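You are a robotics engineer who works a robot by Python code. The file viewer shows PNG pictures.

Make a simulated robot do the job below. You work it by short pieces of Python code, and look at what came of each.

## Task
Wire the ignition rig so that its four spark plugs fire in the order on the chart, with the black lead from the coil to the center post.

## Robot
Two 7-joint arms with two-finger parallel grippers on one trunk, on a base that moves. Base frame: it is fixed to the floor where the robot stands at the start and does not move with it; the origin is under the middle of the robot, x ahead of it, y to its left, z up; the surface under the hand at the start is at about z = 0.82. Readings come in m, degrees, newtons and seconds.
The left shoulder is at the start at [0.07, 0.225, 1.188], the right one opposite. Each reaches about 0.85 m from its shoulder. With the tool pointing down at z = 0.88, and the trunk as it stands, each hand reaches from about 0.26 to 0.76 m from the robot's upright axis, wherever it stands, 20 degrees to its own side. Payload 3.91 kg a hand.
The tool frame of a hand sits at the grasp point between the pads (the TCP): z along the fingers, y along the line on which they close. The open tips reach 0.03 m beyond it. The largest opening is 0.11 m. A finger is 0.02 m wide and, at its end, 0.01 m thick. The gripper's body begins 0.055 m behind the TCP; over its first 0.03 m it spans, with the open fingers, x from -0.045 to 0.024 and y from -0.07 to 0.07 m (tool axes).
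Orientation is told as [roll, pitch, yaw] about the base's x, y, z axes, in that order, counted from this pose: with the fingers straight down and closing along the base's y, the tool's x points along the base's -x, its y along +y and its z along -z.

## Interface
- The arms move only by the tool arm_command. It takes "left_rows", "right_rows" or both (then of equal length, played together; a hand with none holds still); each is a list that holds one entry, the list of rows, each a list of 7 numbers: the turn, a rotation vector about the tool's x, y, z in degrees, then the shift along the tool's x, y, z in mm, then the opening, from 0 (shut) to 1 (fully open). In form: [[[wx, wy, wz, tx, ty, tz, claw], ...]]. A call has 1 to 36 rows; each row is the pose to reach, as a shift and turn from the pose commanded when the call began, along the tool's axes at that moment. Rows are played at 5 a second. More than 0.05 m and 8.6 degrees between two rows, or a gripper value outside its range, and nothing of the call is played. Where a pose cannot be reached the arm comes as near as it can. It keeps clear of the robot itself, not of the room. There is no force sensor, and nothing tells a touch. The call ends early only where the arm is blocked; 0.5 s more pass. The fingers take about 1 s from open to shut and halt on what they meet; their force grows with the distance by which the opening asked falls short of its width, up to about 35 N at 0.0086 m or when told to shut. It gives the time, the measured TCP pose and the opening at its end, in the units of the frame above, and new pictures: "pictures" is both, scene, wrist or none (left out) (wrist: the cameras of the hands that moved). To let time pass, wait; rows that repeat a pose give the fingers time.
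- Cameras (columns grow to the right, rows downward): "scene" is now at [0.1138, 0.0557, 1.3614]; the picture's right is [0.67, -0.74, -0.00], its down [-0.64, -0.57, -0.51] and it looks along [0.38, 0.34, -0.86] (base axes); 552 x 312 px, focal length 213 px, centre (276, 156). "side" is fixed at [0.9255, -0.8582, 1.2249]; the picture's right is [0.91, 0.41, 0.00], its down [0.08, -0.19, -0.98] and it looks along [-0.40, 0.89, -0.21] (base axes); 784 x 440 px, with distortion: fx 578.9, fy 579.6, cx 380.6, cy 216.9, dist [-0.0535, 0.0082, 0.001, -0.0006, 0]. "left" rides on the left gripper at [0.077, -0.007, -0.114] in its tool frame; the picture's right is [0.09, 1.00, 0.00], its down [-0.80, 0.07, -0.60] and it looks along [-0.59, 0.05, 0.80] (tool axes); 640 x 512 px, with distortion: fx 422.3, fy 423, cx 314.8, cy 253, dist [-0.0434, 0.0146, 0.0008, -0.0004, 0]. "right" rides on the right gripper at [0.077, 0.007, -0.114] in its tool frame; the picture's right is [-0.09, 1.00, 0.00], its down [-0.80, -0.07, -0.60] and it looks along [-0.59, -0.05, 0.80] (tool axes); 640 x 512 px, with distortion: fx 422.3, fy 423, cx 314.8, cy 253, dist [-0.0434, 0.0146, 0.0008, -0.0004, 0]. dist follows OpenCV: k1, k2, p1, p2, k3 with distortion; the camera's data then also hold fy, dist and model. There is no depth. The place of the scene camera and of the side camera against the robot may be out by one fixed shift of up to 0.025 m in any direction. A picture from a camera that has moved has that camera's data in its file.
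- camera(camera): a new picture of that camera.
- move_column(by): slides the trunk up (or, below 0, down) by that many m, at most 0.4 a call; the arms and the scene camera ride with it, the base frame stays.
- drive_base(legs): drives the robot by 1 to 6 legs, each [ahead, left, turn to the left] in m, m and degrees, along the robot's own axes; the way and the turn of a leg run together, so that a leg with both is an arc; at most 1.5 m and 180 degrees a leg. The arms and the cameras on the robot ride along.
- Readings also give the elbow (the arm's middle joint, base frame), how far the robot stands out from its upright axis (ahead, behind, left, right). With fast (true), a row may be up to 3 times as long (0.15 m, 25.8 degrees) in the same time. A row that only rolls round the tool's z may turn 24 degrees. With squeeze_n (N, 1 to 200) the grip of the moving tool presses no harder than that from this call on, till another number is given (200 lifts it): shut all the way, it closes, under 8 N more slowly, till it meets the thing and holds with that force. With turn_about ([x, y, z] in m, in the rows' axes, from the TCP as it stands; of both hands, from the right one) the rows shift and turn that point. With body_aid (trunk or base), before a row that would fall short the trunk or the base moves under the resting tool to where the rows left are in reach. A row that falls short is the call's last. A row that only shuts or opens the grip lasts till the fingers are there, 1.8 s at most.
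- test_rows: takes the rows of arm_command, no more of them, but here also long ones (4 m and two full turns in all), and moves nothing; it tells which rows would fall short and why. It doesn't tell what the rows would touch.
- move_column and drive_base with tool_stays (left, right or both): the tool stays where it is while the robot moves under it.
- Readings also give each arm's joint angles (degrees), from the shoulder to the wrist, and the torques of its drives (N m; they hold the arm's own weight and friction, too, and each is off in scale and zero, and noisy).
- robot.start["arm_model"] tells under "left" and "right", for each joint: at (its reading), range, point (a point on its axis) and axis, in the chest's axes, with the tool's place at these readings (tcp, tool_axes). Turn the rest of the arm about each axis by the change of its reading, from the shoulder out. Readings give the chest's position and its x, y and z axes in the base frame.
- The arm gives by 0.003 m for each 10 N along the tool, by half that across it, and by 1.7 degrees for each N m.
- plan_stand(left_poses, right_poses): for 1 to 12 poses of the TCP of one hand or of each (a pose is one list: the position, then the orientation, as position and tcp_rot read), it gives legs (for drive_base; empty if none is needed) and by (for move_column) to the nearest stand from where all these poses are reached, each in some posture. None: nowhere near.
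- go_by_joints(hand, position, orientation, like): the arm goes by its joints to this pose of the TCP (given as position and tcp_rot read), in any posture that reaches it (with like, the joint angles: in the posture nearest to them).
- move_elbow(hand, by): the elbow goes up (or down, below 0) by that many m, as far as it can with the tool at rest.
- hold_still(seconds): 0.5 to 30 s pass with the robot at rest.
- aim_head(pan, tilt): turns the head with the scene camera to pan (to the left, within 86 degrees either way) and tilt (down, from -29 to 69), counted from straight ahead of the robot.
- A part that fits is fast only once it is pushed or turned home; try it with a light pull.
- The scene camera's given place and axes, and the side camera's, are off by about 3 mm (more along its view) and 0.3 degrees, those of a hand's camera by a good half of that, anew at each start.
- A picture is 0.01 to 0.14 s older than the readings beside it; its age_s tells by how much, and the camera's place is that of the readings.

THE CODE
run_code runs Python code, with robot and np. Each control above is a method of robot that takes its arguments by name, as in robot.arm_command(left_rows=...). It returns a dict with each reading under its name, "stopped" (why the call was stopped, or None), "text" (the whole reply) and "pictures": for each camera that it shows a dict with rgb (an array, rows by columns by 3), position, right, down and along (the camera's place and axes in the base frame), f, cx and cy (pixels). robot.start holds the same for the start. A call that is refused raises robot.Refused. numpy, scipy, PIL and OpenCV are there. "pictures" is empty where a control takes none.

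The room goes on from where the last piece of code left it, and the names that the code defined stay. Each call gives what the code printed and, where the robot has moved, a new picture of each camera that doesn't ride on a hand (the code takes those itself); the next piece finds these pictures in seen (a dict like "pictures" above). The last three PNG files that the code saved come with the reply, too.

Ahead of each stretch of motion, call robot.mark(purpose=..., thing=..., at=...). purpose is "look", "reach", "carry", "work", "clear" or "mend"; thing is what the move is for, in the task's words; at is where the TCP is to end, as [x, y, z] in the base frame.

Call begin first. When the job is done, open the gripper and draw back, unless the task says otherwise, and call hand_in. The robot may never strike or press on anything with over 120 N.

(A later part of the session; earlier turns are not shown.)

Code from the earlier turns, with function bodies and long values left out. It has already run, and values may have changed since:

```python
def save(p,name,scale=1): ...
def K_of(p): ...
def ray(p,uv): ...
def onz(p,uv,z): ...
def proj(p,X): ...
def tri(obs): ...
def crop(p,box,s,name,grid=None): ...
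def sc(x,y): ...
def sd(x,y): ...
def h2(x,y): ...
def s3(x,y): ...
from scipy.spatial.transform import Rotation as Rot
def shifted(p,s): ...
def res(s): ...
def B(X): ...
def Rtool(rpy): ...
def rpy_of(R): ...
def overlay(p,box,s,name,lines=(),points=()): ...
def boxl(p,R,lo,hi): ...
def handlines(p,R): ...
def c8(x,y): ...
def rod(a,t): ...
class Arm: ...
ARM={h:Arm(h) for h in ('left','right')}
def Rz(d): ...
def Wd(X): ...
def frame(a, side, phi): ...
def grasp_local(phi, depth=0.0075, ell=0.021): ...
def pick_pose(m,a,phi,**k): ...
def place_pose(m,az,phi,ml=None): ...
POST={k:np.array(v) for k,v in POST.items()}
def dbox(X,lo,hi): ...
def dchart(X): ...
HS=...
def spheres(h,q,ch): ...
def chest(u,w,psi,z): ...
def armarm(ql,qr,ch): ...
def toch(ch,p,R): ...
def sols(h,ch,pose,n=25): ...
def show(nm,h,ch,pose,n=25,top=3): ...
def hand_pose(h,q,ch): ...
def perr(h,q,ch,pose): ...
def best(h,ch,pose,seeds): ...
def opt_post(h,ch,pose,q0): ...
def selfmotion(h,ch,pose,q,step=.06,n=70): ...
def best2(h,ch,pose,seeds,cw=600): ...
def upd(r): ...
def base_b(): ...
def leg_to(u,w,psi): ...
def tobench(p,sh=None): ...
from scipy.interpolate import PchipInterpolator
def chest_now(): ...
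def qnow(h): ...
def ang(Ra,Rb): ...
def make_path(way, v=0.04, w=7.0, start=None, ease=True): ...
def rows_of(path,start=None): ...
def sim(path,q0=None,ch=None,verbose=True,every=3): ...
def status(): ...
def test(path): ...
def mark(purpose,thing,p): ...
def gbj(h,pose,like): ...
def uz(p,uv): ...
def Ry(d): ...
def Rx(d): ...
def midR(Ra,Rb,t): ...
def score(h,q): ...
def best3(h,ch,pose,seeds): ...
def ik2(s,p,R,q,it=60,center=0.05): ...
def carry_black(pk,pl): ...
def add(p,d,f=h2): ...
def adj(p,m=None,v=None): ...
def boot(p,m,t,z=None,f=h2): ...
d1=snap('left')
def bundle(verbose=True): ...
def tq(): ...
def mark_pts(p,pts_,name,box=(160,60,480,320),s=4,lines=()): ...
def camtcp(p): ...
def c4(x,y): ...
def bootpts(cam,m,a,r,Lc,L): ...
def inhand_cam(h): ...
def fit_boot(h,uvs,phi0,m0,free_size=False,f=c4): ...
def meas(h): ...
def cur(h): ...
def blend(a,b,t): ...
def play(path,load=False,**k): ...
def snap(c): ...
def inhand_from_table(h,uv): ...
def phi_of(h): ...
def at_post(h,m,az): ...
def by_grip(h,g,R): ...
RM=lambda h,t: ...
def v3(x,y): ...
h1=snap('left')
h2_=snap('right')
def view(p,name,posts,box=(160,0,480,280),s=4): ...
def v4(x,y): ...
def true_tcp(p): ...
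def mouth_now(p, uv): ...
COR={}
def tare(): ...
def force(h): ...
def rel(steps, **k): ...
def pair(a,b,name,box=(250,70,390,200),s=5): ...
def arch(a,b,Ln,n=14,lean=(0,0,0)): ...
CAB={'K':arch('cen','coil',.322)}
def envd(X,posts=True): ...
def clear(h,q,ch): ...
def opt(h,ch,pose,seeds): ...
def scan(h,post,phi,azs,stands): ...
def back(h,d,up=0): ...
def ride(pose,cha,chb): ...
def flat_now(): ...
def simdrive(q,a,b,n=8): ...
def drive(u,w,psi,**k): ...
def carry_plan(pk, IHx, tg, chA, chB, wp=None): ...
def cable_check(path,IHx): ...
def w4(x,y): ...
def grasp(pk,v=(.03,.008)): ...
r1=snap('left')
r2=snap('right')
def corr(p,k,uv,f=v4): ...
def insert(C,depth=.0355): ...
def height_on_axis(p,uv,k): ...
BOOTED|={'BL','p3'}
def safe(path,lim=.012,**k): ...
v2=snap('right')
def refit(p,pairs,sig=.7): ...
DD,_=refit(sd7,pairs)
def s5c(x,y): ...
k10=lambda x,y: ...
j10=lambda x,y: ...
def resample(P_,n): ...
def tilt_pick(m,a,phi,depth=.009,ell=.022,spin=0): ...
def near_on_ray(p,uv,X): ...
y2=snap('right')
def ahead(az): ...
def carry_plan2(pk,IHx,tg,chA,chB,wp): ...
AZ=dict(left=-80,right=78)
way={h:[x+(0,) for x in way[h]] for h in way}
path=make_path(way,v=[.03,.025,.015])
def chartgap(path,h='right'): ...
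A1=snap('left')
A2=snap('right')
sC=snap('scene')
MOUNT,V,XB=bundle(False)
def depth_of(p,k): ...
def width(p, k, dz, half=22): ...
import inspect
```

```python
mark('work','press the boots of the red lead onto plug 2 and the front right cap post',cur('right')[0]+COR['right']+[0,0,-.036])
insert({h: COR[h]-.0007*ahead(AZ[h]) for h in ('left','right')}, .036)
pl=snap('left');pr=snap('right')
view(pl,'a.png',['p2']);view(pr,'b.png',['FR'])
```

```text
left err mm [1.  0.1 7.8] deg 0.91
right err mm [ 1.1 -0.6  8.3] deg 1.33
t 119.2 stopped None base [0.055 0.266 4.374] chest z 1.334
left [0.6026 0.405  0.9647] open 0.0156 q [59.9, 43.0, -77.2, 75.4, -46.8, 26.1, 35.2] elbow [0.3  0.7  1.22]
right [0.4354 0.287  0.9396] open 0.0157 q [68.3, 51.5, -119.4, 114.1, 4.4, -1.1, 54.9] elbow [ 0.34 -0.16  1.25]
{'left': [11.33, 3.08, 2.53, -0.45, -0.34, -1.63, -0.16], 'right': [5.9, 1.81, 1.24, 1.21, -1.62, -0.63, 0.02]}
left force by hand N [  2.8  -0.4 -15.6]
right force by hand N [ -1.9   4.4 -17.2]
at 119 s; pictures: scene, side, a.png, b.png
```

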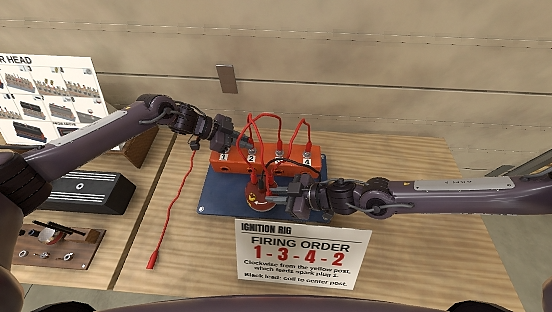

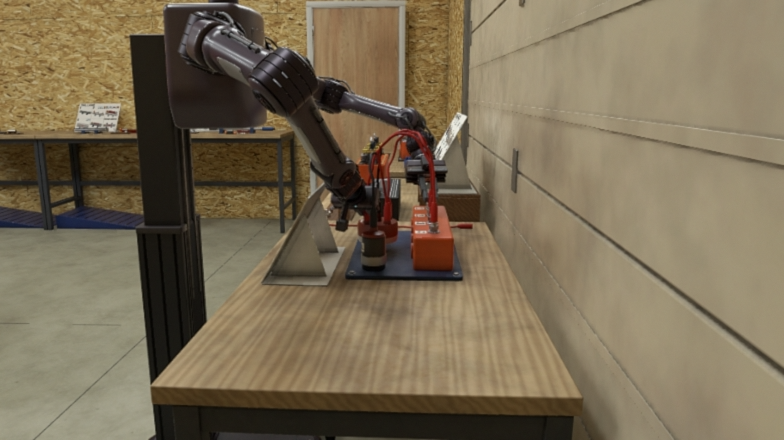

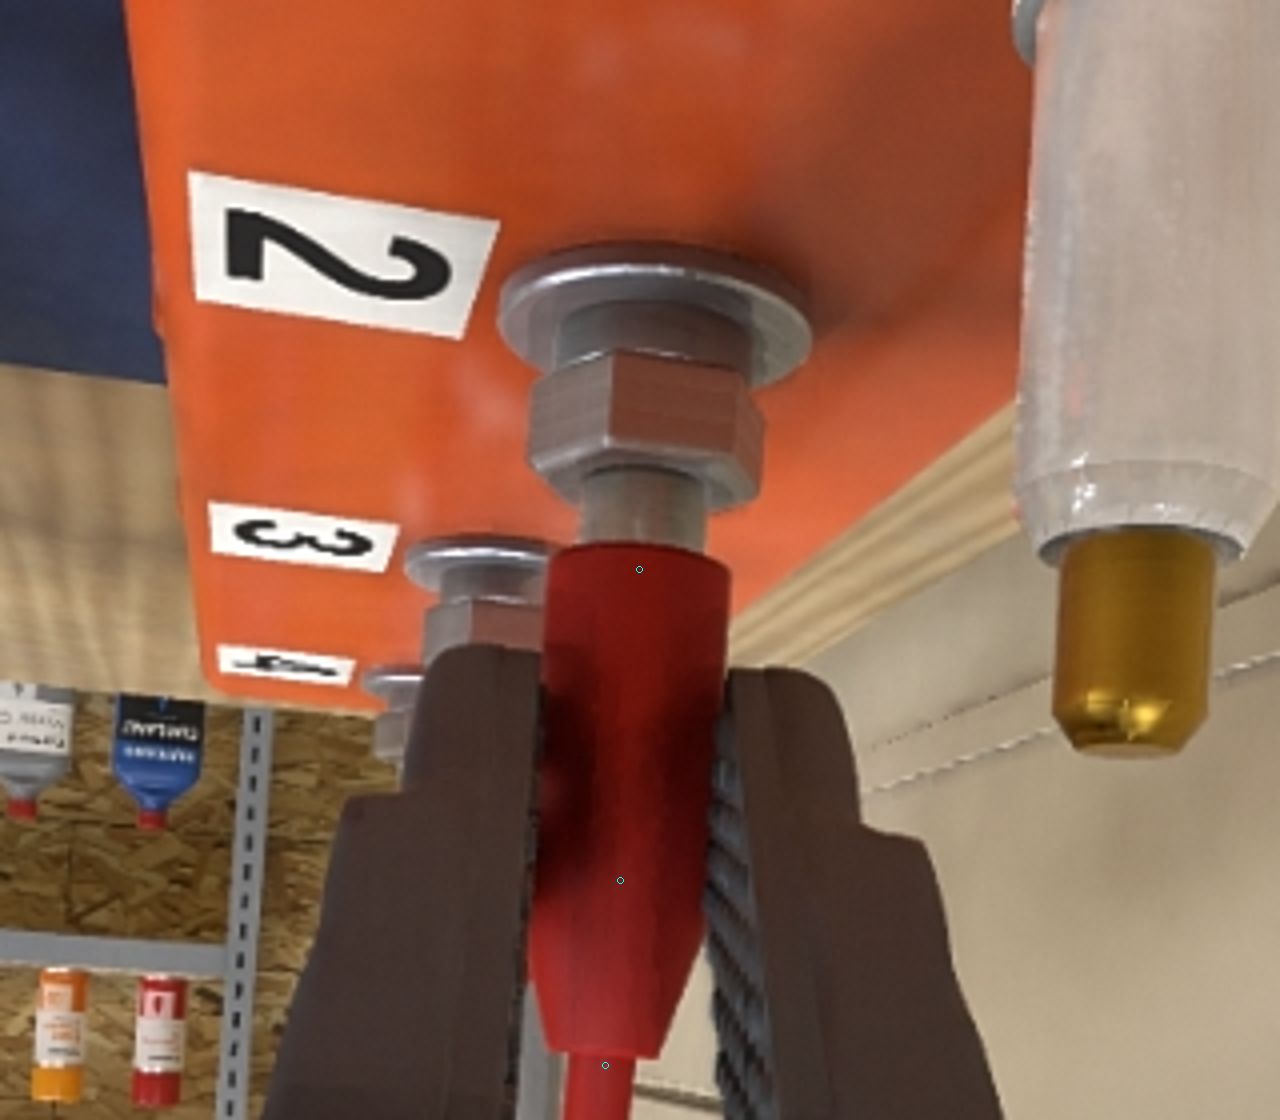

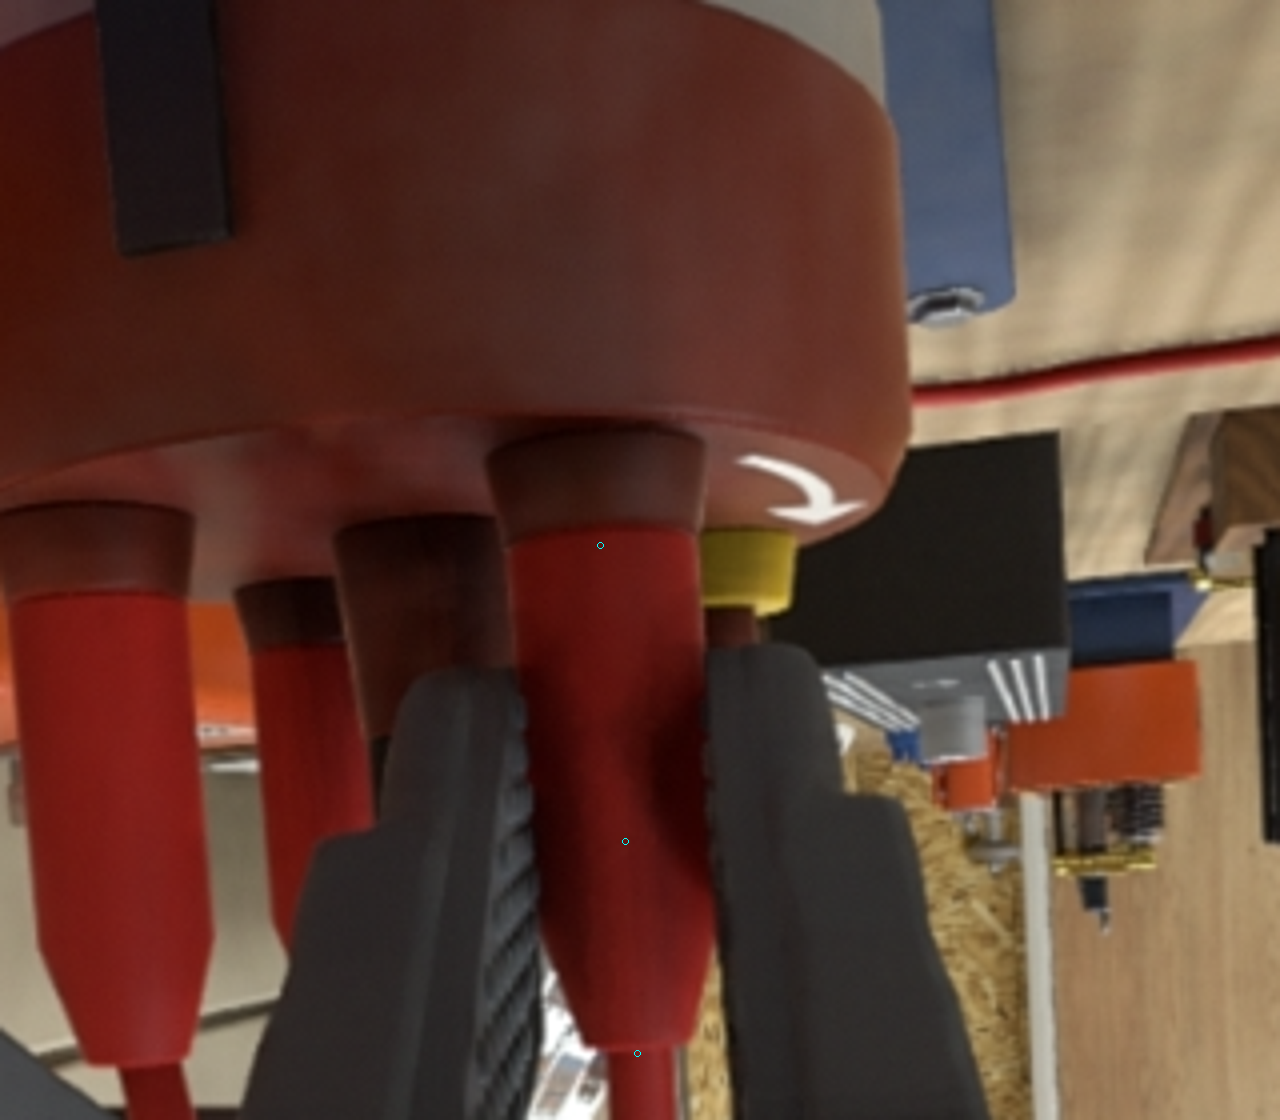

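```python
mark('work','check the two boots with a light pull',cur('right')[0]+[0,0,.0095])
rel({h:[([0,0,.005],0),([0,0,.0095],0)] for h in ('left','right')},load=True)
for h in ('left','right'): force(h)
pl2=snap('left');pr2=snap('right')
pair(pl,pl2,'a.png',(240,80,400,300),4);pair(pr,pr2,'b.png',(240,80,400,300),4)
```

```text
left err mm [ 1.  -0.1 -1.4] deg 0.31
right err mm [ 1.4 -0.1 -0.7] deg 0.3
t 119.9 stopped None base [0.055 0.267 4.374] chest z 1.334
left [0.6026 0.405  0.9742] open 0.0156 q [60.0, 43.6, -76.9, 77.1, -47.1, 24.7, 36.1] elbow [0.3  0.7  1.22]
right [0.4354 0.287  0.9491] open 0.0157 q [68.9, 52.0, -119.3, 115.2, 2.9, -2.3, 55.4] elbow [ 0.34 -0.17  1.25]
{'left': [17.43, 4.02, 8.39, 2.67, 0.58, 0.43, -0.04], 'right': [10.76, 4.2, 6.71, 4.61, 1.51, 0.36, 0.05]}
left force by hand N [-1.3  2.1  1. ]
right force by hand N [-2.5 -5.3  3.5]
at 120 s; pictures: scene, side, a.png, b.png
```

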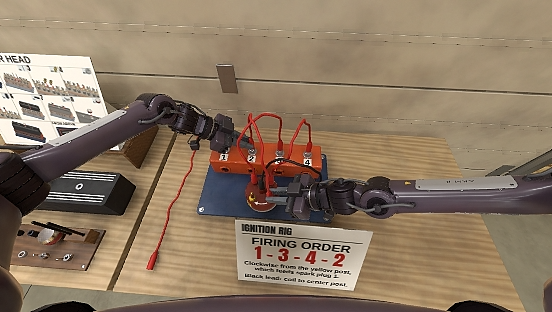

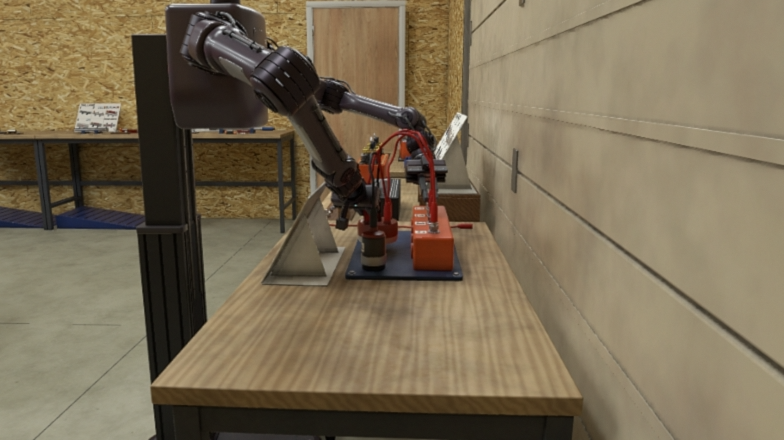

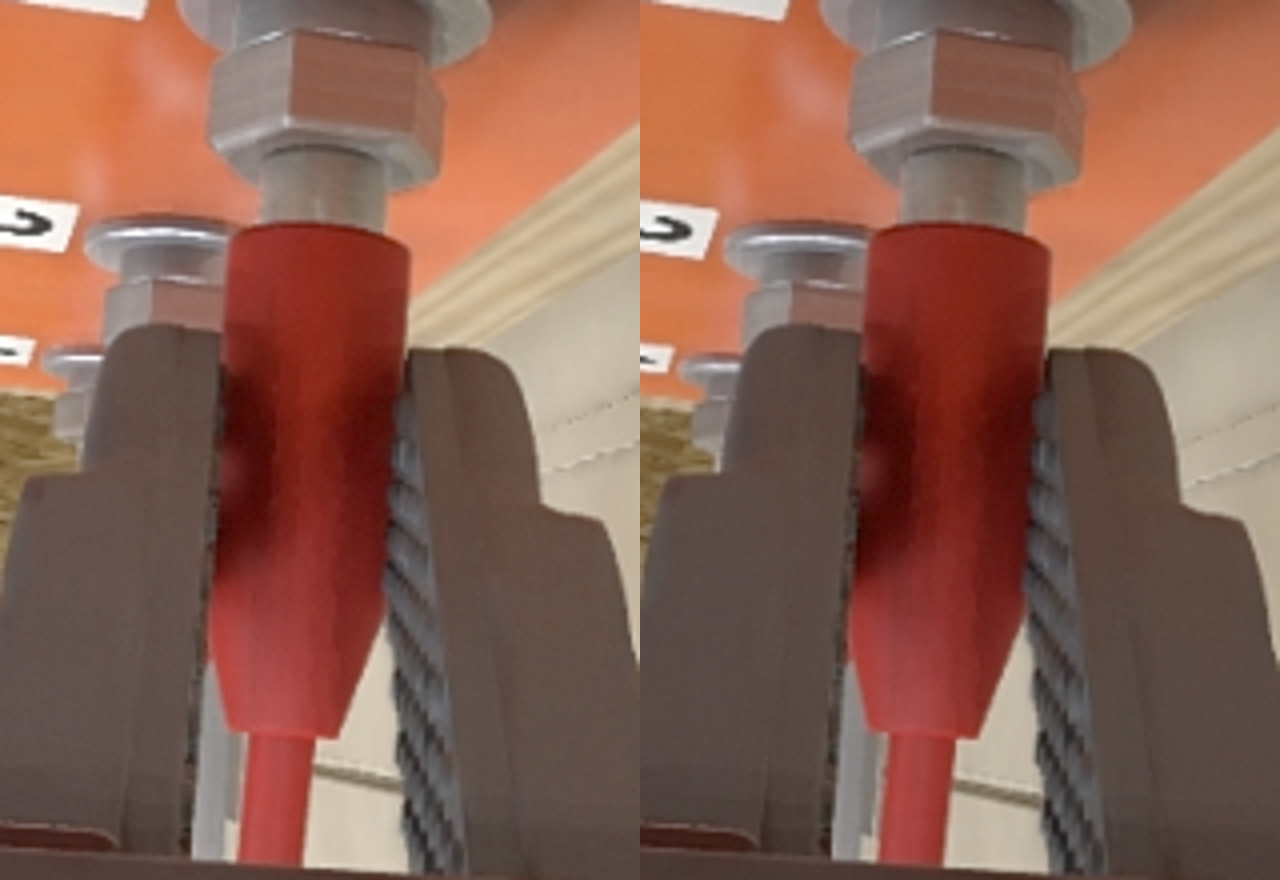

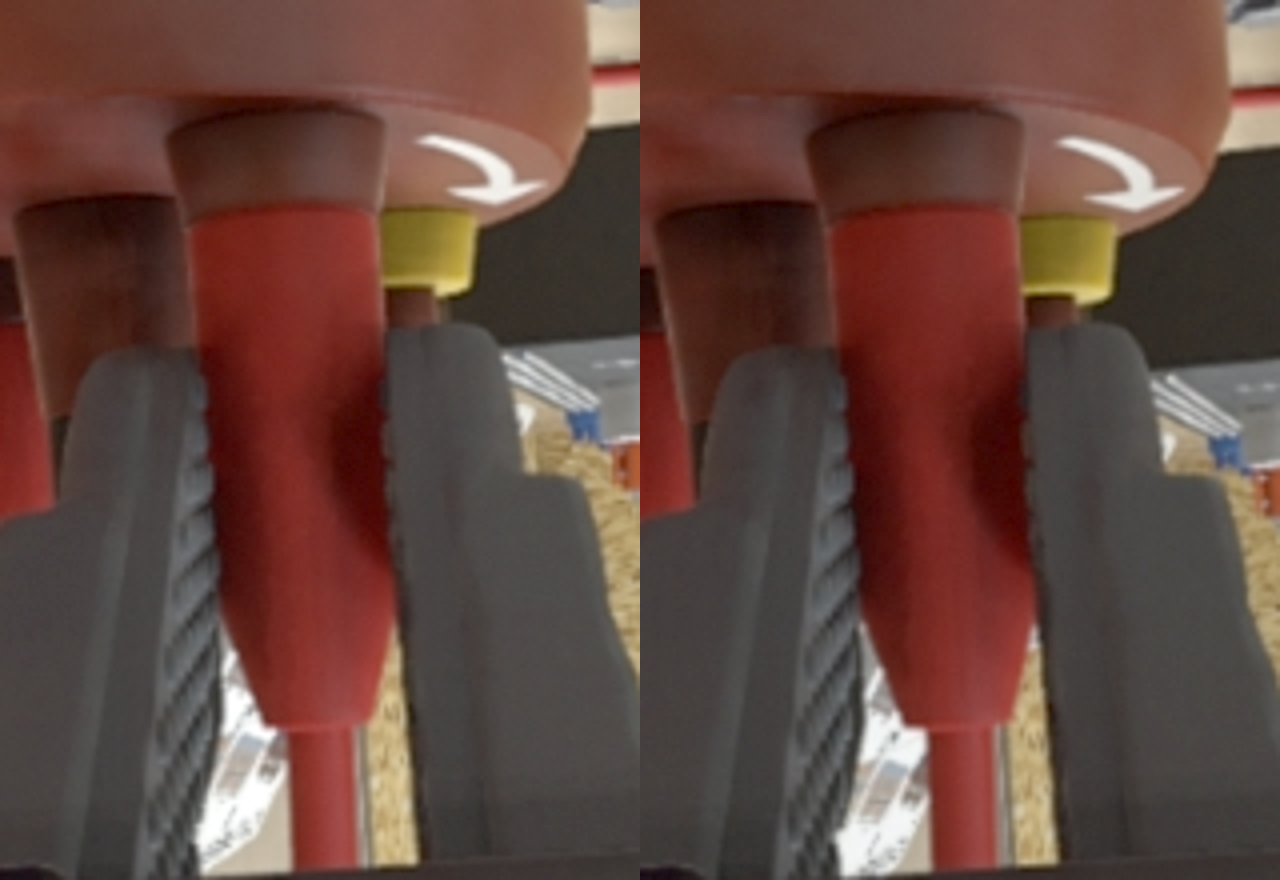

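```python
sc=snap('scene');sd=snap('side')
crop(sc,(120,100,260,290),6,'a.png');crop(sd,(320,190,500,260),7,'b.png')
mf,af=boot(d1,(758,50),(576,20))
print(XB.keys())
crop(d1,(200,0,480,140),4,'c.png')
```

```text
boot [0.7429 0.625  0.829 ] [0.6973 0.626  0.829 ] len 0.0457 dir -1.2
dict_keys(['p1', 'p3', 'p4', 'coil', 'cen', 'BR', 'BL', 'FR', 'boltFR', 'kRm', 'kRt', 'kLm', 'kLt', 'p2', 'FL', 'boltBR', 'boltBL', 'mB'])
at 120 s; pictures: a.png, b.png, c.png
```

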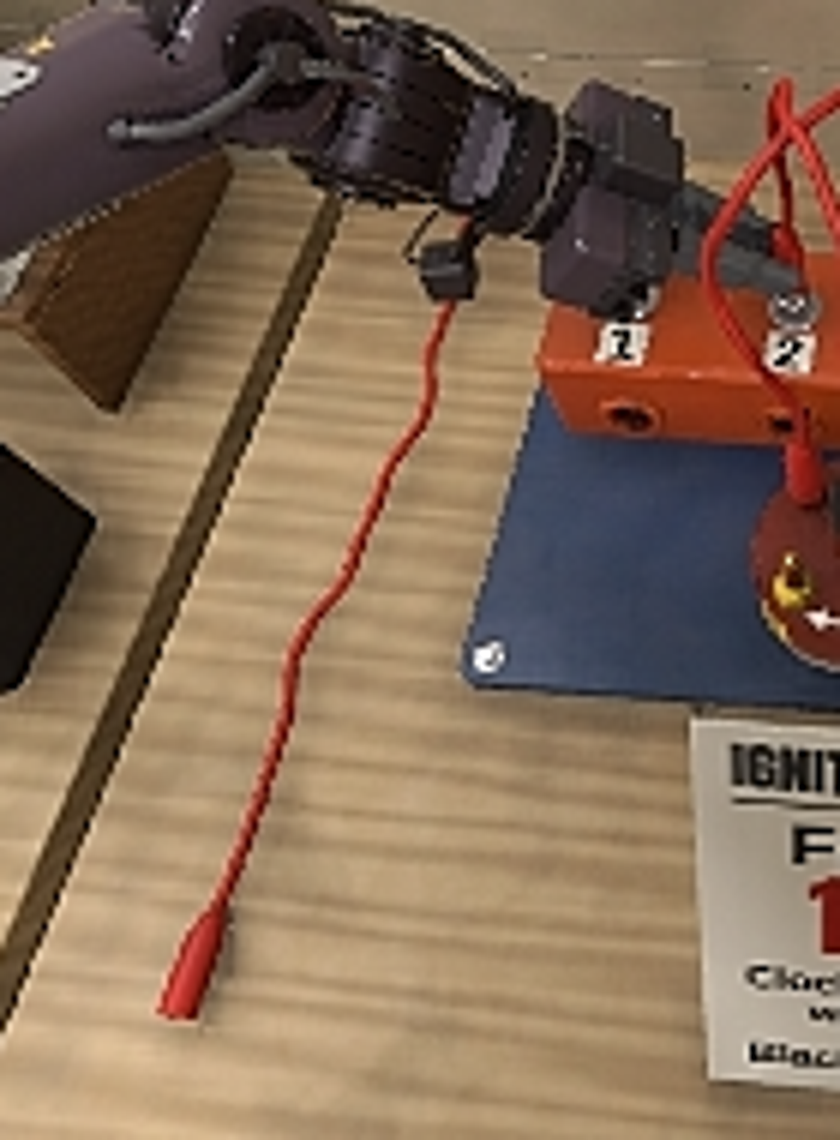

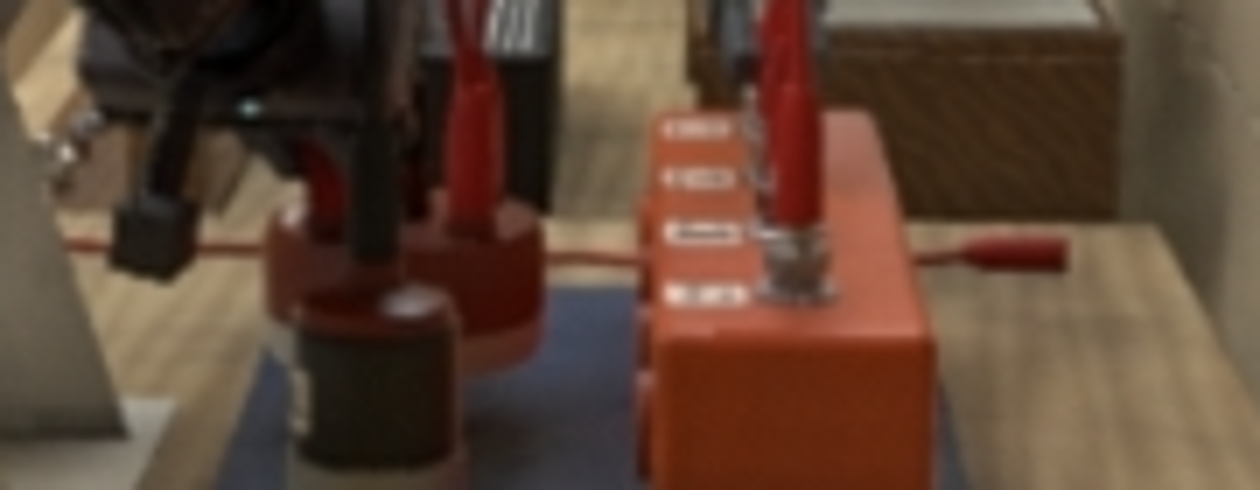

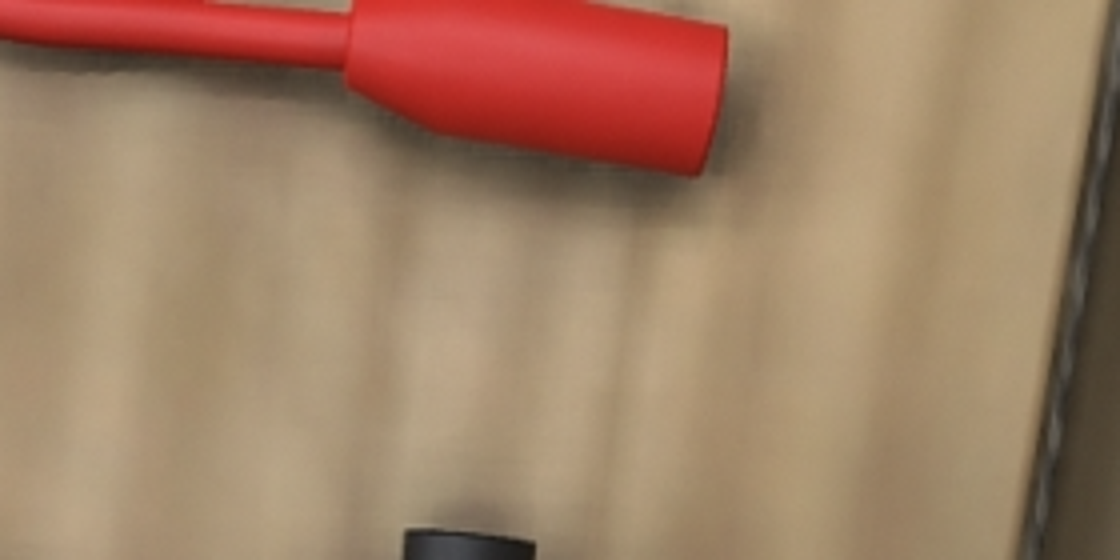

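```python
print(proj(DD,[mf,mf-.046*af]), (320+1068/7,190+255/7),(320+962/7,190+250/7))
BOOTED|={'FR','p2'} if isinstance(BOOTED,set) else set()
print(BOOTED, CAB.keys())
CAB['D']=arch('FR','p2',.425)
pkL=pick_pose(mf,af,56,depth=.0077,ell=.022)
hovL=(pkL[0]+[0,0,.05],pkL[1])
pL,RL=cur('left');pR,RR_=cur('right')
print('turn',ang(RL,pkL[1]))
st={h:(cur(h)[0]+[0,0,-.0012],cur(h)[1],.027) for h in ARM}
l1=back('left',.045,.008)[0]
l2=np.array([.605,.52,1.045])
l3=np.array([.66,.61,.97])
r1=back('right',.04,.004)[0]
r2=np.array([.415,.17,1.06])
r3=np.array([.39,-.02,1.10])
way={'left':[(l1,RL,.03),(l2,midR(RL,pkL[1],.25),.038),(l3,midR(RL,pkL[1],.8),.038),hovL+(.038,)],
     'right':[(r1,RR_,.027),(r2,RR_,.027),(r3,RR_,.03),(r3+[-.005,-.03,0],RR_,.03)]}
path=make_path(way,v=[.025,.04,.04,.035],w=8,start=st)
q=sim(path,every=1);chartgap(path)
```

```text
[[471.4209 225.3716]
 [456.4946 225.11  ]] (472.57142857142856, 226.42857142857144) (457.42857142857144, 225.71428571428572)
{'cen', 'p4', 'BR', 'BL', 'FR', 'p2', 'p3', 'coil'} dict_keys(['K', 'B', 'C'])
turn 124.67361690231746
 0 l [ 61  45 -77  78 -48  26  36] e0 0.039 p1 r [  68   54 -117  116    1   -2   55] e0 0.008 cableK aa 0.223
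 1 l [ 62  49 -76  81 -50  27  37] e0 0.059 p1 r [  68   59 -115  120   -2   -1   54] e0 -0.009 cableK aa 0.256
 2 l [ 66  50 -78  81 -53  28  33] e0 0.078 p1 r [  68   65 -113  123   -5    1   53] e0 -0.015 cableK aa 0.294
 3 l [ 72  51 -82  80 -57  29  25] e0 0.099 p1 r [  70   72 -111  128   -9    3   53] e0 0.003 cableK aa 0.338
 4 l [ 77  52 -86  79 -60  29  18] e0 0.119 p1 r [  72   80 -108  132  -14    7   54] e0 0.032 chart aa 0.382
 5 l [ 82  52 -90  78 -62  28  10] e0 0.106 stand r [  73   86 -105  135  -18   11   54] e0 0.045 chart aa 0.418
 6 l [ 85  51 -94  77 -63  26   3] e0 0.095 stand r [  73   92 -103  135  -21   15   53] e0 0.060 chart aa 0.450
 7 l [ 88  51 -97  77 -63  24  -4] e0 0.088 stand r [  73   97 -101  136  -23   20   51] e0 0.079 chart aa 0.484
 8 l [  89   51 -100   77  -62   21  -10] e0 0.084 stand r [ 72 102 -99 135 -26  25  50] e0 0.085 chart aa 0.517
 9 l [  90   50 -103   77  -60   17  -17] e0 0.084 stand r [ 72 106 -97 134 -28  30  48] e0 0.095 chart aa 0.526
10 l [  90   50 -104   77  -58   14  -23] e0 0.086 stand r [ 71 110 -95 132 -30  35  45] e0 0.108 chart aa 0.525
11 l [  90   50 -106   77  -55    9  -30] e0 0.090 stand r [ 70 113 -94 131 -32  39  43] e0 0.123 chart aa 0.524
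12 l [  89   50 -107   77  -52    5  -37] e0 0.096 stand r [ 69 114 -92 129 -34  43  41] e0 0.138 chart aa 0.524
13 l [  87   49 -108   77  -48    1  -44] e0 0.103 stand r [ 68 116 -91 127 -35  46  39] e0 0.150 chart aa 0.523
14 l [  85   49 -109   75  -43   -3  -51] e0 0.102 stand r [ 67 116 -91 125 -36  48  37] e0 0.160 chart aa 0.522
15 l [  82   47 -109   72  -37   -6  -60] e0 0.090 block r [ 66 117 -90 124 -37  49  36] e0 0.168 chart aa 0.520
16 l [  78   43 -110   66  -30   -7  -68] e0 0.066 block r [ 66 117 -90 122 -37  51  34] e0 0.175 chart aa 0.516
17 l [  76   42 -110   63  -27   -8  -73] e0 0.058 block r [ 65 117 -89 122 -37  51  34] e0 0.177 chart aa 0.514
N 18 {'left': (np.float64(0.039), 'p1', 0), 'right': (np.float64(-0.015), 'cableK', 2)} armarm 0.223
chart gap [0.019 0.014 0.014 0.027 0.032 0.045 0.06  0.079 0.085 0.095 0.108 0.123
 0.138 0.15  0.16  0.168 0.175 0.177]
at 120 s; pictures: none, as the robot has not moved
```

```python
print(HS.round(3)); print(CAB['K'].round(3))
mark_s=inspect.getsource(mark_pts);print(mark_s)
crop(sc,(230,110,370,240),8,'a.png');crop(sd,(290,110,460,280),6,'b.png')
```

```text
[[ 0.    -0.04  -0.072  0.024]
 [ 0.    -0.04  -0.085  0.024]
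 [ 0.     0.    -0.072  0.024]
 [ 0.     0.    -0.085  0.024]
 [ 0.     0.04  -0.072  0.024]
 [ 0.     0.04  -0.085  0.024]
 [-0.025  0.    -0.08   0.022]
 [ 0.     0.    -0.12   0.037]
 [ 0.088  0.    -0.123  0.021]
 [ 0.055  0.    -0.125  0.01 ]]
[[0.468 0.335 0.974]
 [0.467 0.335 0.99 ]
 [0.466 0.333 1.005]
 [0.465 0.33  1.018]
 [0.464 0.327 1.031]
 [0.463 0.322 1.042]
 [0.462 0.314 1.057]
 [0.461 0.308 1.066]
 [0.46  0.301 1.073]
 [0.46  0.294 1.08 ]
 [0.46  0.286 1.085]
 [0.46  0.274 1.091]
 [0.46  0.265 1.094]
 [0.46  0.257 1.095]
 [0.46  0.248 1.095]
 [0.46  0.239 1.095]
 [0.46  0.231 1.093]
 [0.46  0.218 1.088]
 [0.46  0.21  1.084]
 [0.46  0.203 1.078]
 [0.461 0.196 1.071]
 [0.461 0.189 1.063]
 [0.463 0.181 1.049]
 [0.463 0.176 1.039]
 [0.464 0.172 1.027]
 [0.465 0.168 1.014]
 [0.466 0.166 1.   ]
 [0.468 0.165 0.977]]
at 120 s; pictures: a.png, b.png
```

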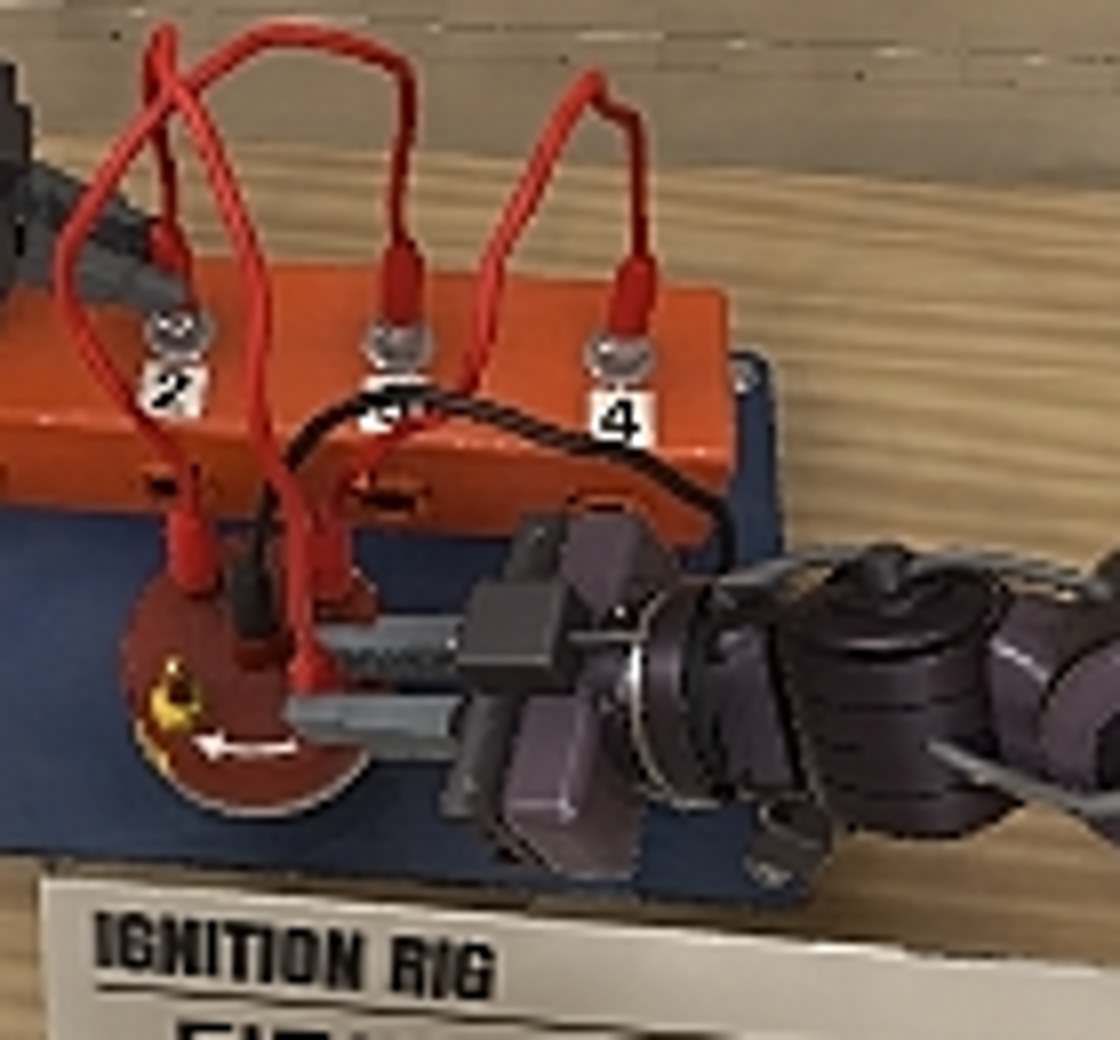

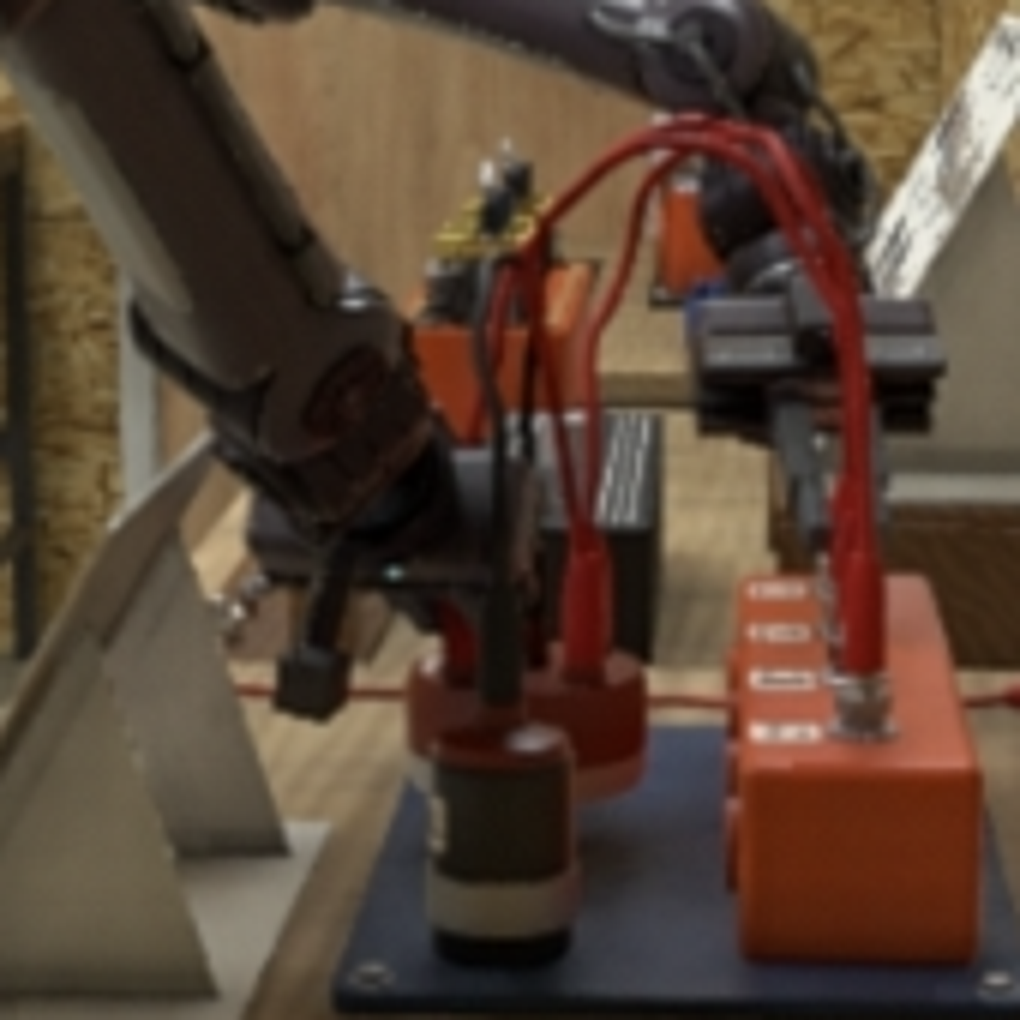

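```python
from scipy.optimize import minimize
def handS(o):
    F=[[x,s*(o/2+.005),z,.005] for x in(-.005,.005) for s in(-1,1) for z in(.025,.017,.009)]+[[0,s*(o/2+.008),z,.009] for s in(-1,1) for z in(-.003,-.02,-.04)]
    Bd=[[0,y,z,.024] for y in(-.046,-.02,.02,.046) for z in(-.075,-.088)]
    return np.array(F+Bd+[list(x) for x in HS[6:]]+[[0,0,-.16,.036],[0,0,-.2,.04]])
def dense(c,n=4): return np.concatenate([np.linspace(a,b,n,endpoint=False) for a,b in zip(c,c[1:])])
KD=dense(CAB['K'],2);DDc=dense(CAB['D'],2)
def handgap(p,R,o,det=False):
    H=handS(o);X=p+H[:,:3]@R.T;r=H[:,3]
    d=dict(chart=(dchart(X)-r).min()-.006,K=(np.linalg.norm(X[:,None]-KD[None],axis=2).min(1)-.003-r).min(),D=(np.linalg.norm(X[:,None]-DDc[None],axis=2).min(1)-.003-r).min()+.002)
    for k in('FR','cen','coil','BR'):
        v=POST[k];d[k]=(dbox(X,v-[0,0,.04],v+[0,0,.012])-.00875-r).min()+(.005 if k=='FR' else 0)
    return d if det else min(d.values())
p0=st['right'][0];R0=st['right'][1]
print({k:round(v,4) for k,v in handgap(p0,R0,.027,True).items()})
def build(x):
    x=x.reshape(-1,6);return [(p0,R0)]+[(p0+a[:3]*.01,Rot.from_rotvec(np.radians(a[3:]*5)).as_matrix()@R0) for a in x]+[(np.array([.38,-.0,1.10]),Rot.from_rotvec(np.radians(x[-1,3:]*5)).as_matrix()@R0)]
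def samp(W,n=5): return [(a[0]+(b[0]-a[0])*t,midR(a[1],b[1],t)) for a,b in zip(W,W[1:]) for t in np.arange(1,n+1)/n]
def cost(x):
    W=build(x);g=np.array([handgap(p,R,.027) for p,R in samp(W)])
    L=sum(np.linalg.norm(a[0]-b[0]) for a,b in zip(W,W[1:]));A=sum(ang(a[1],b[1]) for a,b in zip(W,W[1:]))
    return np.exp(-g/.005).sum()*.3+L*3+A*.012
best=None
import time;t0=time.time()
for x0 in ([[-.5,-2,.5,0,0,0],[-2,-5,4,0,-4,0],[-5,-12,8,0,-4,0]],[[-.5,-2,.5,0,0,0],[-2,-5,4,0,4,0],[-5,-12,8,0,4,0]],[[-.5,-2,.5,0,0,-1],[-1,-4,4,0,0,-3],[-5,-10,8,0,0,-3]]):
    s=minimize(cost,np.array(x0,float).ravel(),method='L-BFGS-B',options=dict(maxiter=25,eps=.02))
    print(round(s.fun,3),s.x.reshape(-1,6).round(1),time.time()-t0)
    if best is None or s.fun<best.fun: best=s
for p,R in samp(build(best.x)): print(p.round(3),{k:round(v,3) for k,v in handgap(p,R,.027,True).items()})
```

```text
{'chart': np.float64(0.0109), 'K': np.float64(0.0115), 'D': np.float64(0.0184), 'FR': np.float64(0.0083), 'cen': np.float64(0.016), 'coil': np.float64(0.014), 'BR': np.float64(0.0218)}
3.722 [[  0.8   1.2  -4.7  -0.5   0.4   0.2]
 [ -2.6  -4.8  10.2  -2.2  -1.4  -2.3]
 [ -2.9 -12.   12.5  -1.8  -1.    0.7]] 12.306321144104004
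3.269 [[  0.5   0.4   0.4  -1.3   1.8  -1.7]
 [ -5.   -2.9   4.3   0.2   3.8   0.8]
 [ -3.9 -12.8   7.7   0.4   3.6   1.2]] 22.826103448867798
5.574 [[ -0.1   2.5  -3.8  -0.    0.8   0.7]
 [ -0.5   3.5   5.5   4.7  -2.6   1.1]
 [ -5.2 -10.   13.5  -3.5   3.1  -4.7]] 31.472843408584595
[0.436 0.288 0.949] {'chart': np.float64(0.01), 'K': np.float64(0.012), 'D': np.float64(0.019), 'FR': np.float64(0.009), 'cen': np.float64(0.016), 'coil': np.float64(0.016), 'BR': np.float64(0.021)}
[0.438 0.289 0.95 ] {'chart': np.float64(0.01), 'K': np.float64(0.013), 'D': np.float64(0.017), 'FR': np.float64(0.009), 'cen': np.float64(0.016), 'coil': np.float64(0.018), 'BR': np.float64(0.019)}
[0.439 0.289 0.95 ] {'chart': np.float64(0.01), 'K': np.float64(0.014), 'D': np.float64(0.015), 'FR': np.float64(0.008), 'cen': np.float64(0.016), 'coil': np.float64(0.02), 'BR': np.float64(0.018)}
[0.44  0.29  0.951] {'chart': np.float64(0.011), 'K': np.float64(0.015), 'D': np.float64(0.013), 'FR': np.float64(0.006), 'cen': np.float64(0.016), 'coil': np.float64(0.022), 'BR': np.float64(0.017)}
[0.441 0.291 0.952] {'chart': np.float64(0.012), 'K': np.float64(0.015), 'D': np.float64(0.011), 'FR': np.float64(0.005), 'cen': np.float64(0.016), 'coil': np.float64(0.024), 'BR': np.float64(0.016)}
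[0.43  0.284 0.96 ] {'chart': np.float64(0.007), 'K': np.float64(0.008), 'D': np.float64(0.014), 'FR': np.float64(0.004), 'cen': np.float64(0.024), 'coil': np.float64(0.022), 'BR': np.float64(0.029)}
[0.418 0.278 0.968] {'chart': np.float64(0.002), 'K': np.float64(0.003), 'D': np.float64(0.009), 'FR': np.float64(0.005), 'cen': np.float64(0.035), 'coil': np.float64(0.022), 'BR': np.float64(0.042)}
[0.407 0.271 0.976] {'chart': np.float64(-0.0), 'K': np.float64(-0.0), 'D': np.float64(0.017), 'FR': np.float64(0.015), 'cen': np.float64(0.047), 'coil': np.float64(0.023), 'BR': np.float64(0.056)}
[0.396 0.264 0.983] {'chart': np.float64(0.001), 'K': np.float64(0.001), 'D': np.float64(0.03), 'FR': np.float64(0.03), 'cen': np.float64(0.059), 'coil': np.float64(0.026), 'BR': np.float64(0.07)}
[0.385 0.258 0.991] {'chart': np.float64(0.005), 'K': np.float64(0.005), 'D': np.float64(0.043), 'FR': np.float64(0.045), 'cen': np.float64(0.073), 'coil': np.float64(0.03), 'BR': np.float64(0.085)}
[0.387 0.238 0.998] {'chart': np.float64(0.005), 'K': np.float64(0.003), 'D': np.float64(0.056), 'FR': np.float64(0.059), 'cen': np.float64(0.086), 'coil': np.float64(0.03), 'BR': np.float64(0.092)}
[0.389 0.218 1.004] {'chart': np.float64(0.005), 'K': np.float64(0.008), 'D': np.float64(0.072), 'FR': np.float64(0.076), 'cen': np.float64(0.101), 'coil': np.float64(0.036), 'BR': np.float64(0.103)}
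[0.392 0.198 1.011] {'chart': np.float64(0.007), 'K': np.float64(0.023), 'D': np.float64(0.089), 'FR': np.float64(0.095), 'cen': np.float64(0.119), 'coil': np.float64(0.047), 'BR': np.float64(0.116)}
[0.394 0.178 1.018] {'chart': np.float64(0.018), 'K': np.float64(0.039), 'D': np.float64(0.108), 'FR': np.float64(0.114), 'cen': np.float64(0.137), 'coil': np.float64(0.051), 'BR': np.float64(0.131)}
[0.396 0.159 1.024] {'chart': np.float64(0.026), 'K': np.float64(0.039), 'D': np.float64(0.126), 'FR': np.float64(0.134), 'cen': np.float64(0.155), 'coil': np.float64(0.053), 'BR': np.float64(0.148)}
[0.393 0.127 1.04 ] {'chart': np.float64(0.027), 'K': np.float64(0.051), 'D': np.float64(0.159), 'FR': np.float64(0.169), 'cen': np.float64(0.189), 'coil': np.float64(0.066), 'BR': np.float64(0.18)}
[0.39  0.095 1.055] {'chart': np.float64(0.033), 'K': np.float64(0.072), 'D': np.float64(0.192), 'FR': np.float64(0.204), 'cen': np.float64(0.224), 'coil': np.float64(0.09), 'BR': np.float64(0.214)}
[0.386 0.063 1.07 ] {'chart': np.float64(0.043), 'K': np.float64(0.101), 'D': np.float64(0.225), 'FR': np.float64(0.239), 'cen': np.float64(0.258), 'coil': np.float64(0.119), 'BR': np.float64(0.247)}
[0.383 0.032 1.085] {'chart': np.float64(0.055), 'K': np.float64(0.133), 'D': np.float64(0.258), 'FR': np.float64(0.274), 'cen': np.float64(0.293), 'coil': np.float64(0.151), 'BR': np.float64(0.282)}
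[0.38 0.   1.1 ] {'chart': np.float64(0.076), 'K': np.float64(0.166), 'D': np.float64(0.292), 'FR': np.float64(0.31), 'cen': np.float64(0.328), 'coil': np.float64(0.183), 'BR': np.float64(0.316)}
at 120 s; pictures: none, as the robot has not moved
```

```python
from scipy.spatial import cKDTree
tK=cKDTree(dense(CAB['K'],6));tD=cKDTree(dense(CAB['D'],6));H27=handS(.027)
def gaps(Ps,Rs):
    X=(Ps[:,None]+np.einsum('nij,kj->nki',Rs,H27[:,:3])).reshape(-1,3);r=np.tile(H27[:,3],len(Ps));n=len(Ps)
    d=dict(chart=dchart(X)-r-.006,K=tK.query(X)[0]-.003-r,D=tD.query(X)[0]-.001-r)
    for k in('FR','cen','coil','BR'):
        v=POST[k];d[k]=dbox(X,v-[0,0,.04],v+[0,0,.012])-.00875-r+(.006 if k=='FR' else 0)
    return {k:v.reshape(n,-1).min(1) for k,v in d.items()}
PE=np.array([.37,.02,1.10])
def traj(x,n=24):
    x=x.reshape(-1,6);Y=np.vstack([np.zeros(6),x,np.r_[(PE-p0)*100,x[-1,3:]]]);Z=PchipInterpolator(np.arange(len(Y)),Y)(np.linspace(0,len(Y)-1,n+1))
    return p0+Z[:,:3]*.01,Rot.from_rotvec(np.radians(Z[:,3:]*5)).as_matrix()@R0,Z
def cost2(x):
    Ps,Rs,Z=traj(x,32);g=gaps(Ps,Rs);G=np.array(list(g.values()))
    dl=np.linalg.norm(np.diff(Ps,axis=0),axis=1);da=np.linalg.norm(np.diff(Z[:,3:],axis=0),axis=1)*5
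    wt=(dl+da*.002)/.01;pen=np.exp(-G[:,1:]/.005).sum(0)
    return (pen*wt).sum()*.6+dl.sum()*3+da.sum()*.008
rng=np.random.default_rng(0);res=[]
t0=time.time()
for x0 in ([[0,0,2.5,0,1,0],[-3,-1,5,0,4,0],[-6,-9,8,0,4,0]],[[0,0,3,0,0,0],[-3,0,6,0,0,-4],[-8,-6,10,0,0,-4]],[[0,0,2,-2,0,0],[-2,1,4,-3,3,-3],[-7,-6,8,-3,3,-3]],[[0,0,1,0,-2,0],[-3,-2,3,0,-6,0],[-5,-10,6,0,-8,0]]):
    mu=np.array(x0,float).ravel();C_=np.eye(18)*.8
    for it in range(45):
        Xs=rng.multivariate_normal(mu,C_,60);c=np.array([cost2(x) for x in Xs]);E=Xs[np.argsort(c)[:12]]
        C_=.75*C_+.25*((E-mu).T@(E-mu))/12+1e-4*np.eye(18);mu=E.mean(0)
    res.append((cost2(mu),mu));Ps,Rs,Z=traj(mu,32)
    print(round(res[-1][0],3),mu.reshape(-1,6).round(1),{k:round(float(v.min()),4) for k,v in gaps(Ps,Rs).items()},round(time.time()-t0))
```

```text
3.837 [[ -1.   -0.8   1.3  -6.5   3.6  -3.3]
 [ -4.3  -0.9   5.3  -5.9   4.2  -5.1]
 [ -4.6 -10.9  10.9  -5.    4.1  -5.8]] {'chart': 0.0076, 'K': 0.0114, 'D': 0.0184, 'FR': 0.0093, 'cen': 0.016, 'coil': 0.014, 'BR': 0.0218} 13
4.2 [[-0.9 -0.7  1.4 -6.3  3.3 -3.1]
 [-4.3 -1.1  5.5 -6.   3.3 -4.3]
 [-5.7 -5.6 15.   0.1  2.9 -3.3]] {'chart': 0.0074, 'K': 0.0114, 'D': 0.0184, 'FR': 0.0093, 'cen': 0.016, 'coil': 0.014, 'BR': 0.0218} 25
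3.844 [[-1.  -0.7  1.4 -6.4  3.4 -3.3]
 [-4.3 -0.9  5.6 -5.9  3.3 -4.7]
 [-4.2 -3.9  8.5 -5.5  2.8 -5.1]] {'chart': 0.0075, 'K': 0.0114, 'D': 0.0184, 'FR': 0.0093, 'cen': 0.016, 'coil': 0.014, 'BR': 0.0218} 40
4.792 [[  0.3  -2.2  -3.8  -6.4  -1.9   1.4]
 [  1.   -4.5   3.5  -8.7 -13.2   8. ]
 [ -6.3  -4.   14.9 -11.   -6.   -0.3]] {'chart': 0.0109, 'K': 0.0114, 'D': 0.0184, 'FR': 0.0093, 'cen': 0.016, 'coil': 0.014, 'BR': 0.0218} 55
at 120 s; pictures: none, as the robot has not moved
```

```python
def cost3(x):
    Ps,Rs,Z=traj(x,32);g=gaps(Ps,Rs);G=np.array(list(g.values()))
    dl=np.linalg.norm(np.diff(Ps,axis=0),axis=1);da=np.linalg.norm(np.diff(Z[:,3:],axis=0),axis=1)*5
    wt=(dl+da*.002)/.01;pen=np.exp(-G[:,1:]/.0035).sum(0)
    return (pen*wt).sum()*.6+dl.sum()*6+da.sum()*.025
mu=res[0][1].copy();C_=np.eye(18)*.6
for it in range(70):
    Xs=rng.multivariate_normal(mu,C_,60);c=np.array([cost3(x) for x in Xs]);E=Xs[np.argsort(c)[:12]]
    C_=.75*C_+.25*((E-mu).T@(E-mu))/12+1e-3*np.eye(18);mu=E.mean(0)
Ps,Rs,Z=traj(mu,32);print(mu.reshape(-1,6).round(1),{k:round(float(v.min()),4) for k,v in gaps(Ps,Rs).items()})
mu3=mu.copy()
Ps,Rs,Z=traj(mu3,16)
pr_={'right':[(p,R,.027) for p,R in zip(Ps[1:],Rs[1:])]}
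sim(pr_,every=1);chartgap(pr_)
```

```text
[[ -0.5  -0.5   1.2  -5.4   2.9  -2.4]
 [ -4.4  -1.7   4.7  -5.5   3.   -2.5]
 [ -4.8 -10.8   9.5  -5.5   3.   -2.6]] {'chart': 0.0075, 'K': 0.0106, 'D': 0.0184, 'FR': 0.0093, 'cen': 0.016, 'coil': 0.014, 'BR': 0.0218}
 0 r [  72   50 -115  118  -11  -13   67] e0 0.014 cableK aa 0.195
 1 r [  75   46 -111  119  -26  -19   81] e0 0.012 cableK aa 0.185
 2 r [  76   42 -108  119  -37  -21   92] e0 0.009 cableK aa 0.179
 3 r [  76   41 -106  119  -43  -21   97] e0 0.009 cableK aa 0.178
 4 r [  76   41 -104  121  -45  -22   98] e0 0.015 cableK aa 0.184
 5 r [  76   42 -103  124  -47  -24  100] e0 0.016 chart aa 0.194
 6 r [  76   43 -102  127  -49  -25  103] e0 0.018 chart aa 0.205
 7 r [  76   44 -100  130  -51  -25  104] e0 0.020 cableK aa 0.215
 8 r [ 77  47 -99 132 -53 -24 105] e0 0.019 cableK aa 0.228
 9 r [ 78  53 -98 135 -54 -22 104] e0 0.020 cableK aa 0.248
10 r [ 79  61 -97 139 -54 -18 101] e0 0.035 cableK aa 0.274
11 r [ 80  69 -95 142 -55 -14  98] e0 0.060 cableK aa 0.303
12 r [ 81  78 -93 144 -57  -8  93] e1 0.087 chart aa 0.335
13 r [ 83  89 -91 144 -58  -1  87] e17 0.100 chart aa 0.375
14 r [ 84  99 -88 144 -61   7  80] e19 0.116 chart aa 0.421
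15 r [ 84 109 -84 144 -65  16  71] e4 0.139 chest aa 0.465
N 16 {'left': (9, ''), 'right': (np.float64(0.009), 'cableK', 3)} armarm 0.178
chart gap [0.02  0.022 0.022 0.022 0.018 0.016 0.018 0.027 0.037 0.049 0.061 0.074
 0.087 0.1   0.116 0.14 ]
at 120 s; pictures: none, as the robot has not moved
```

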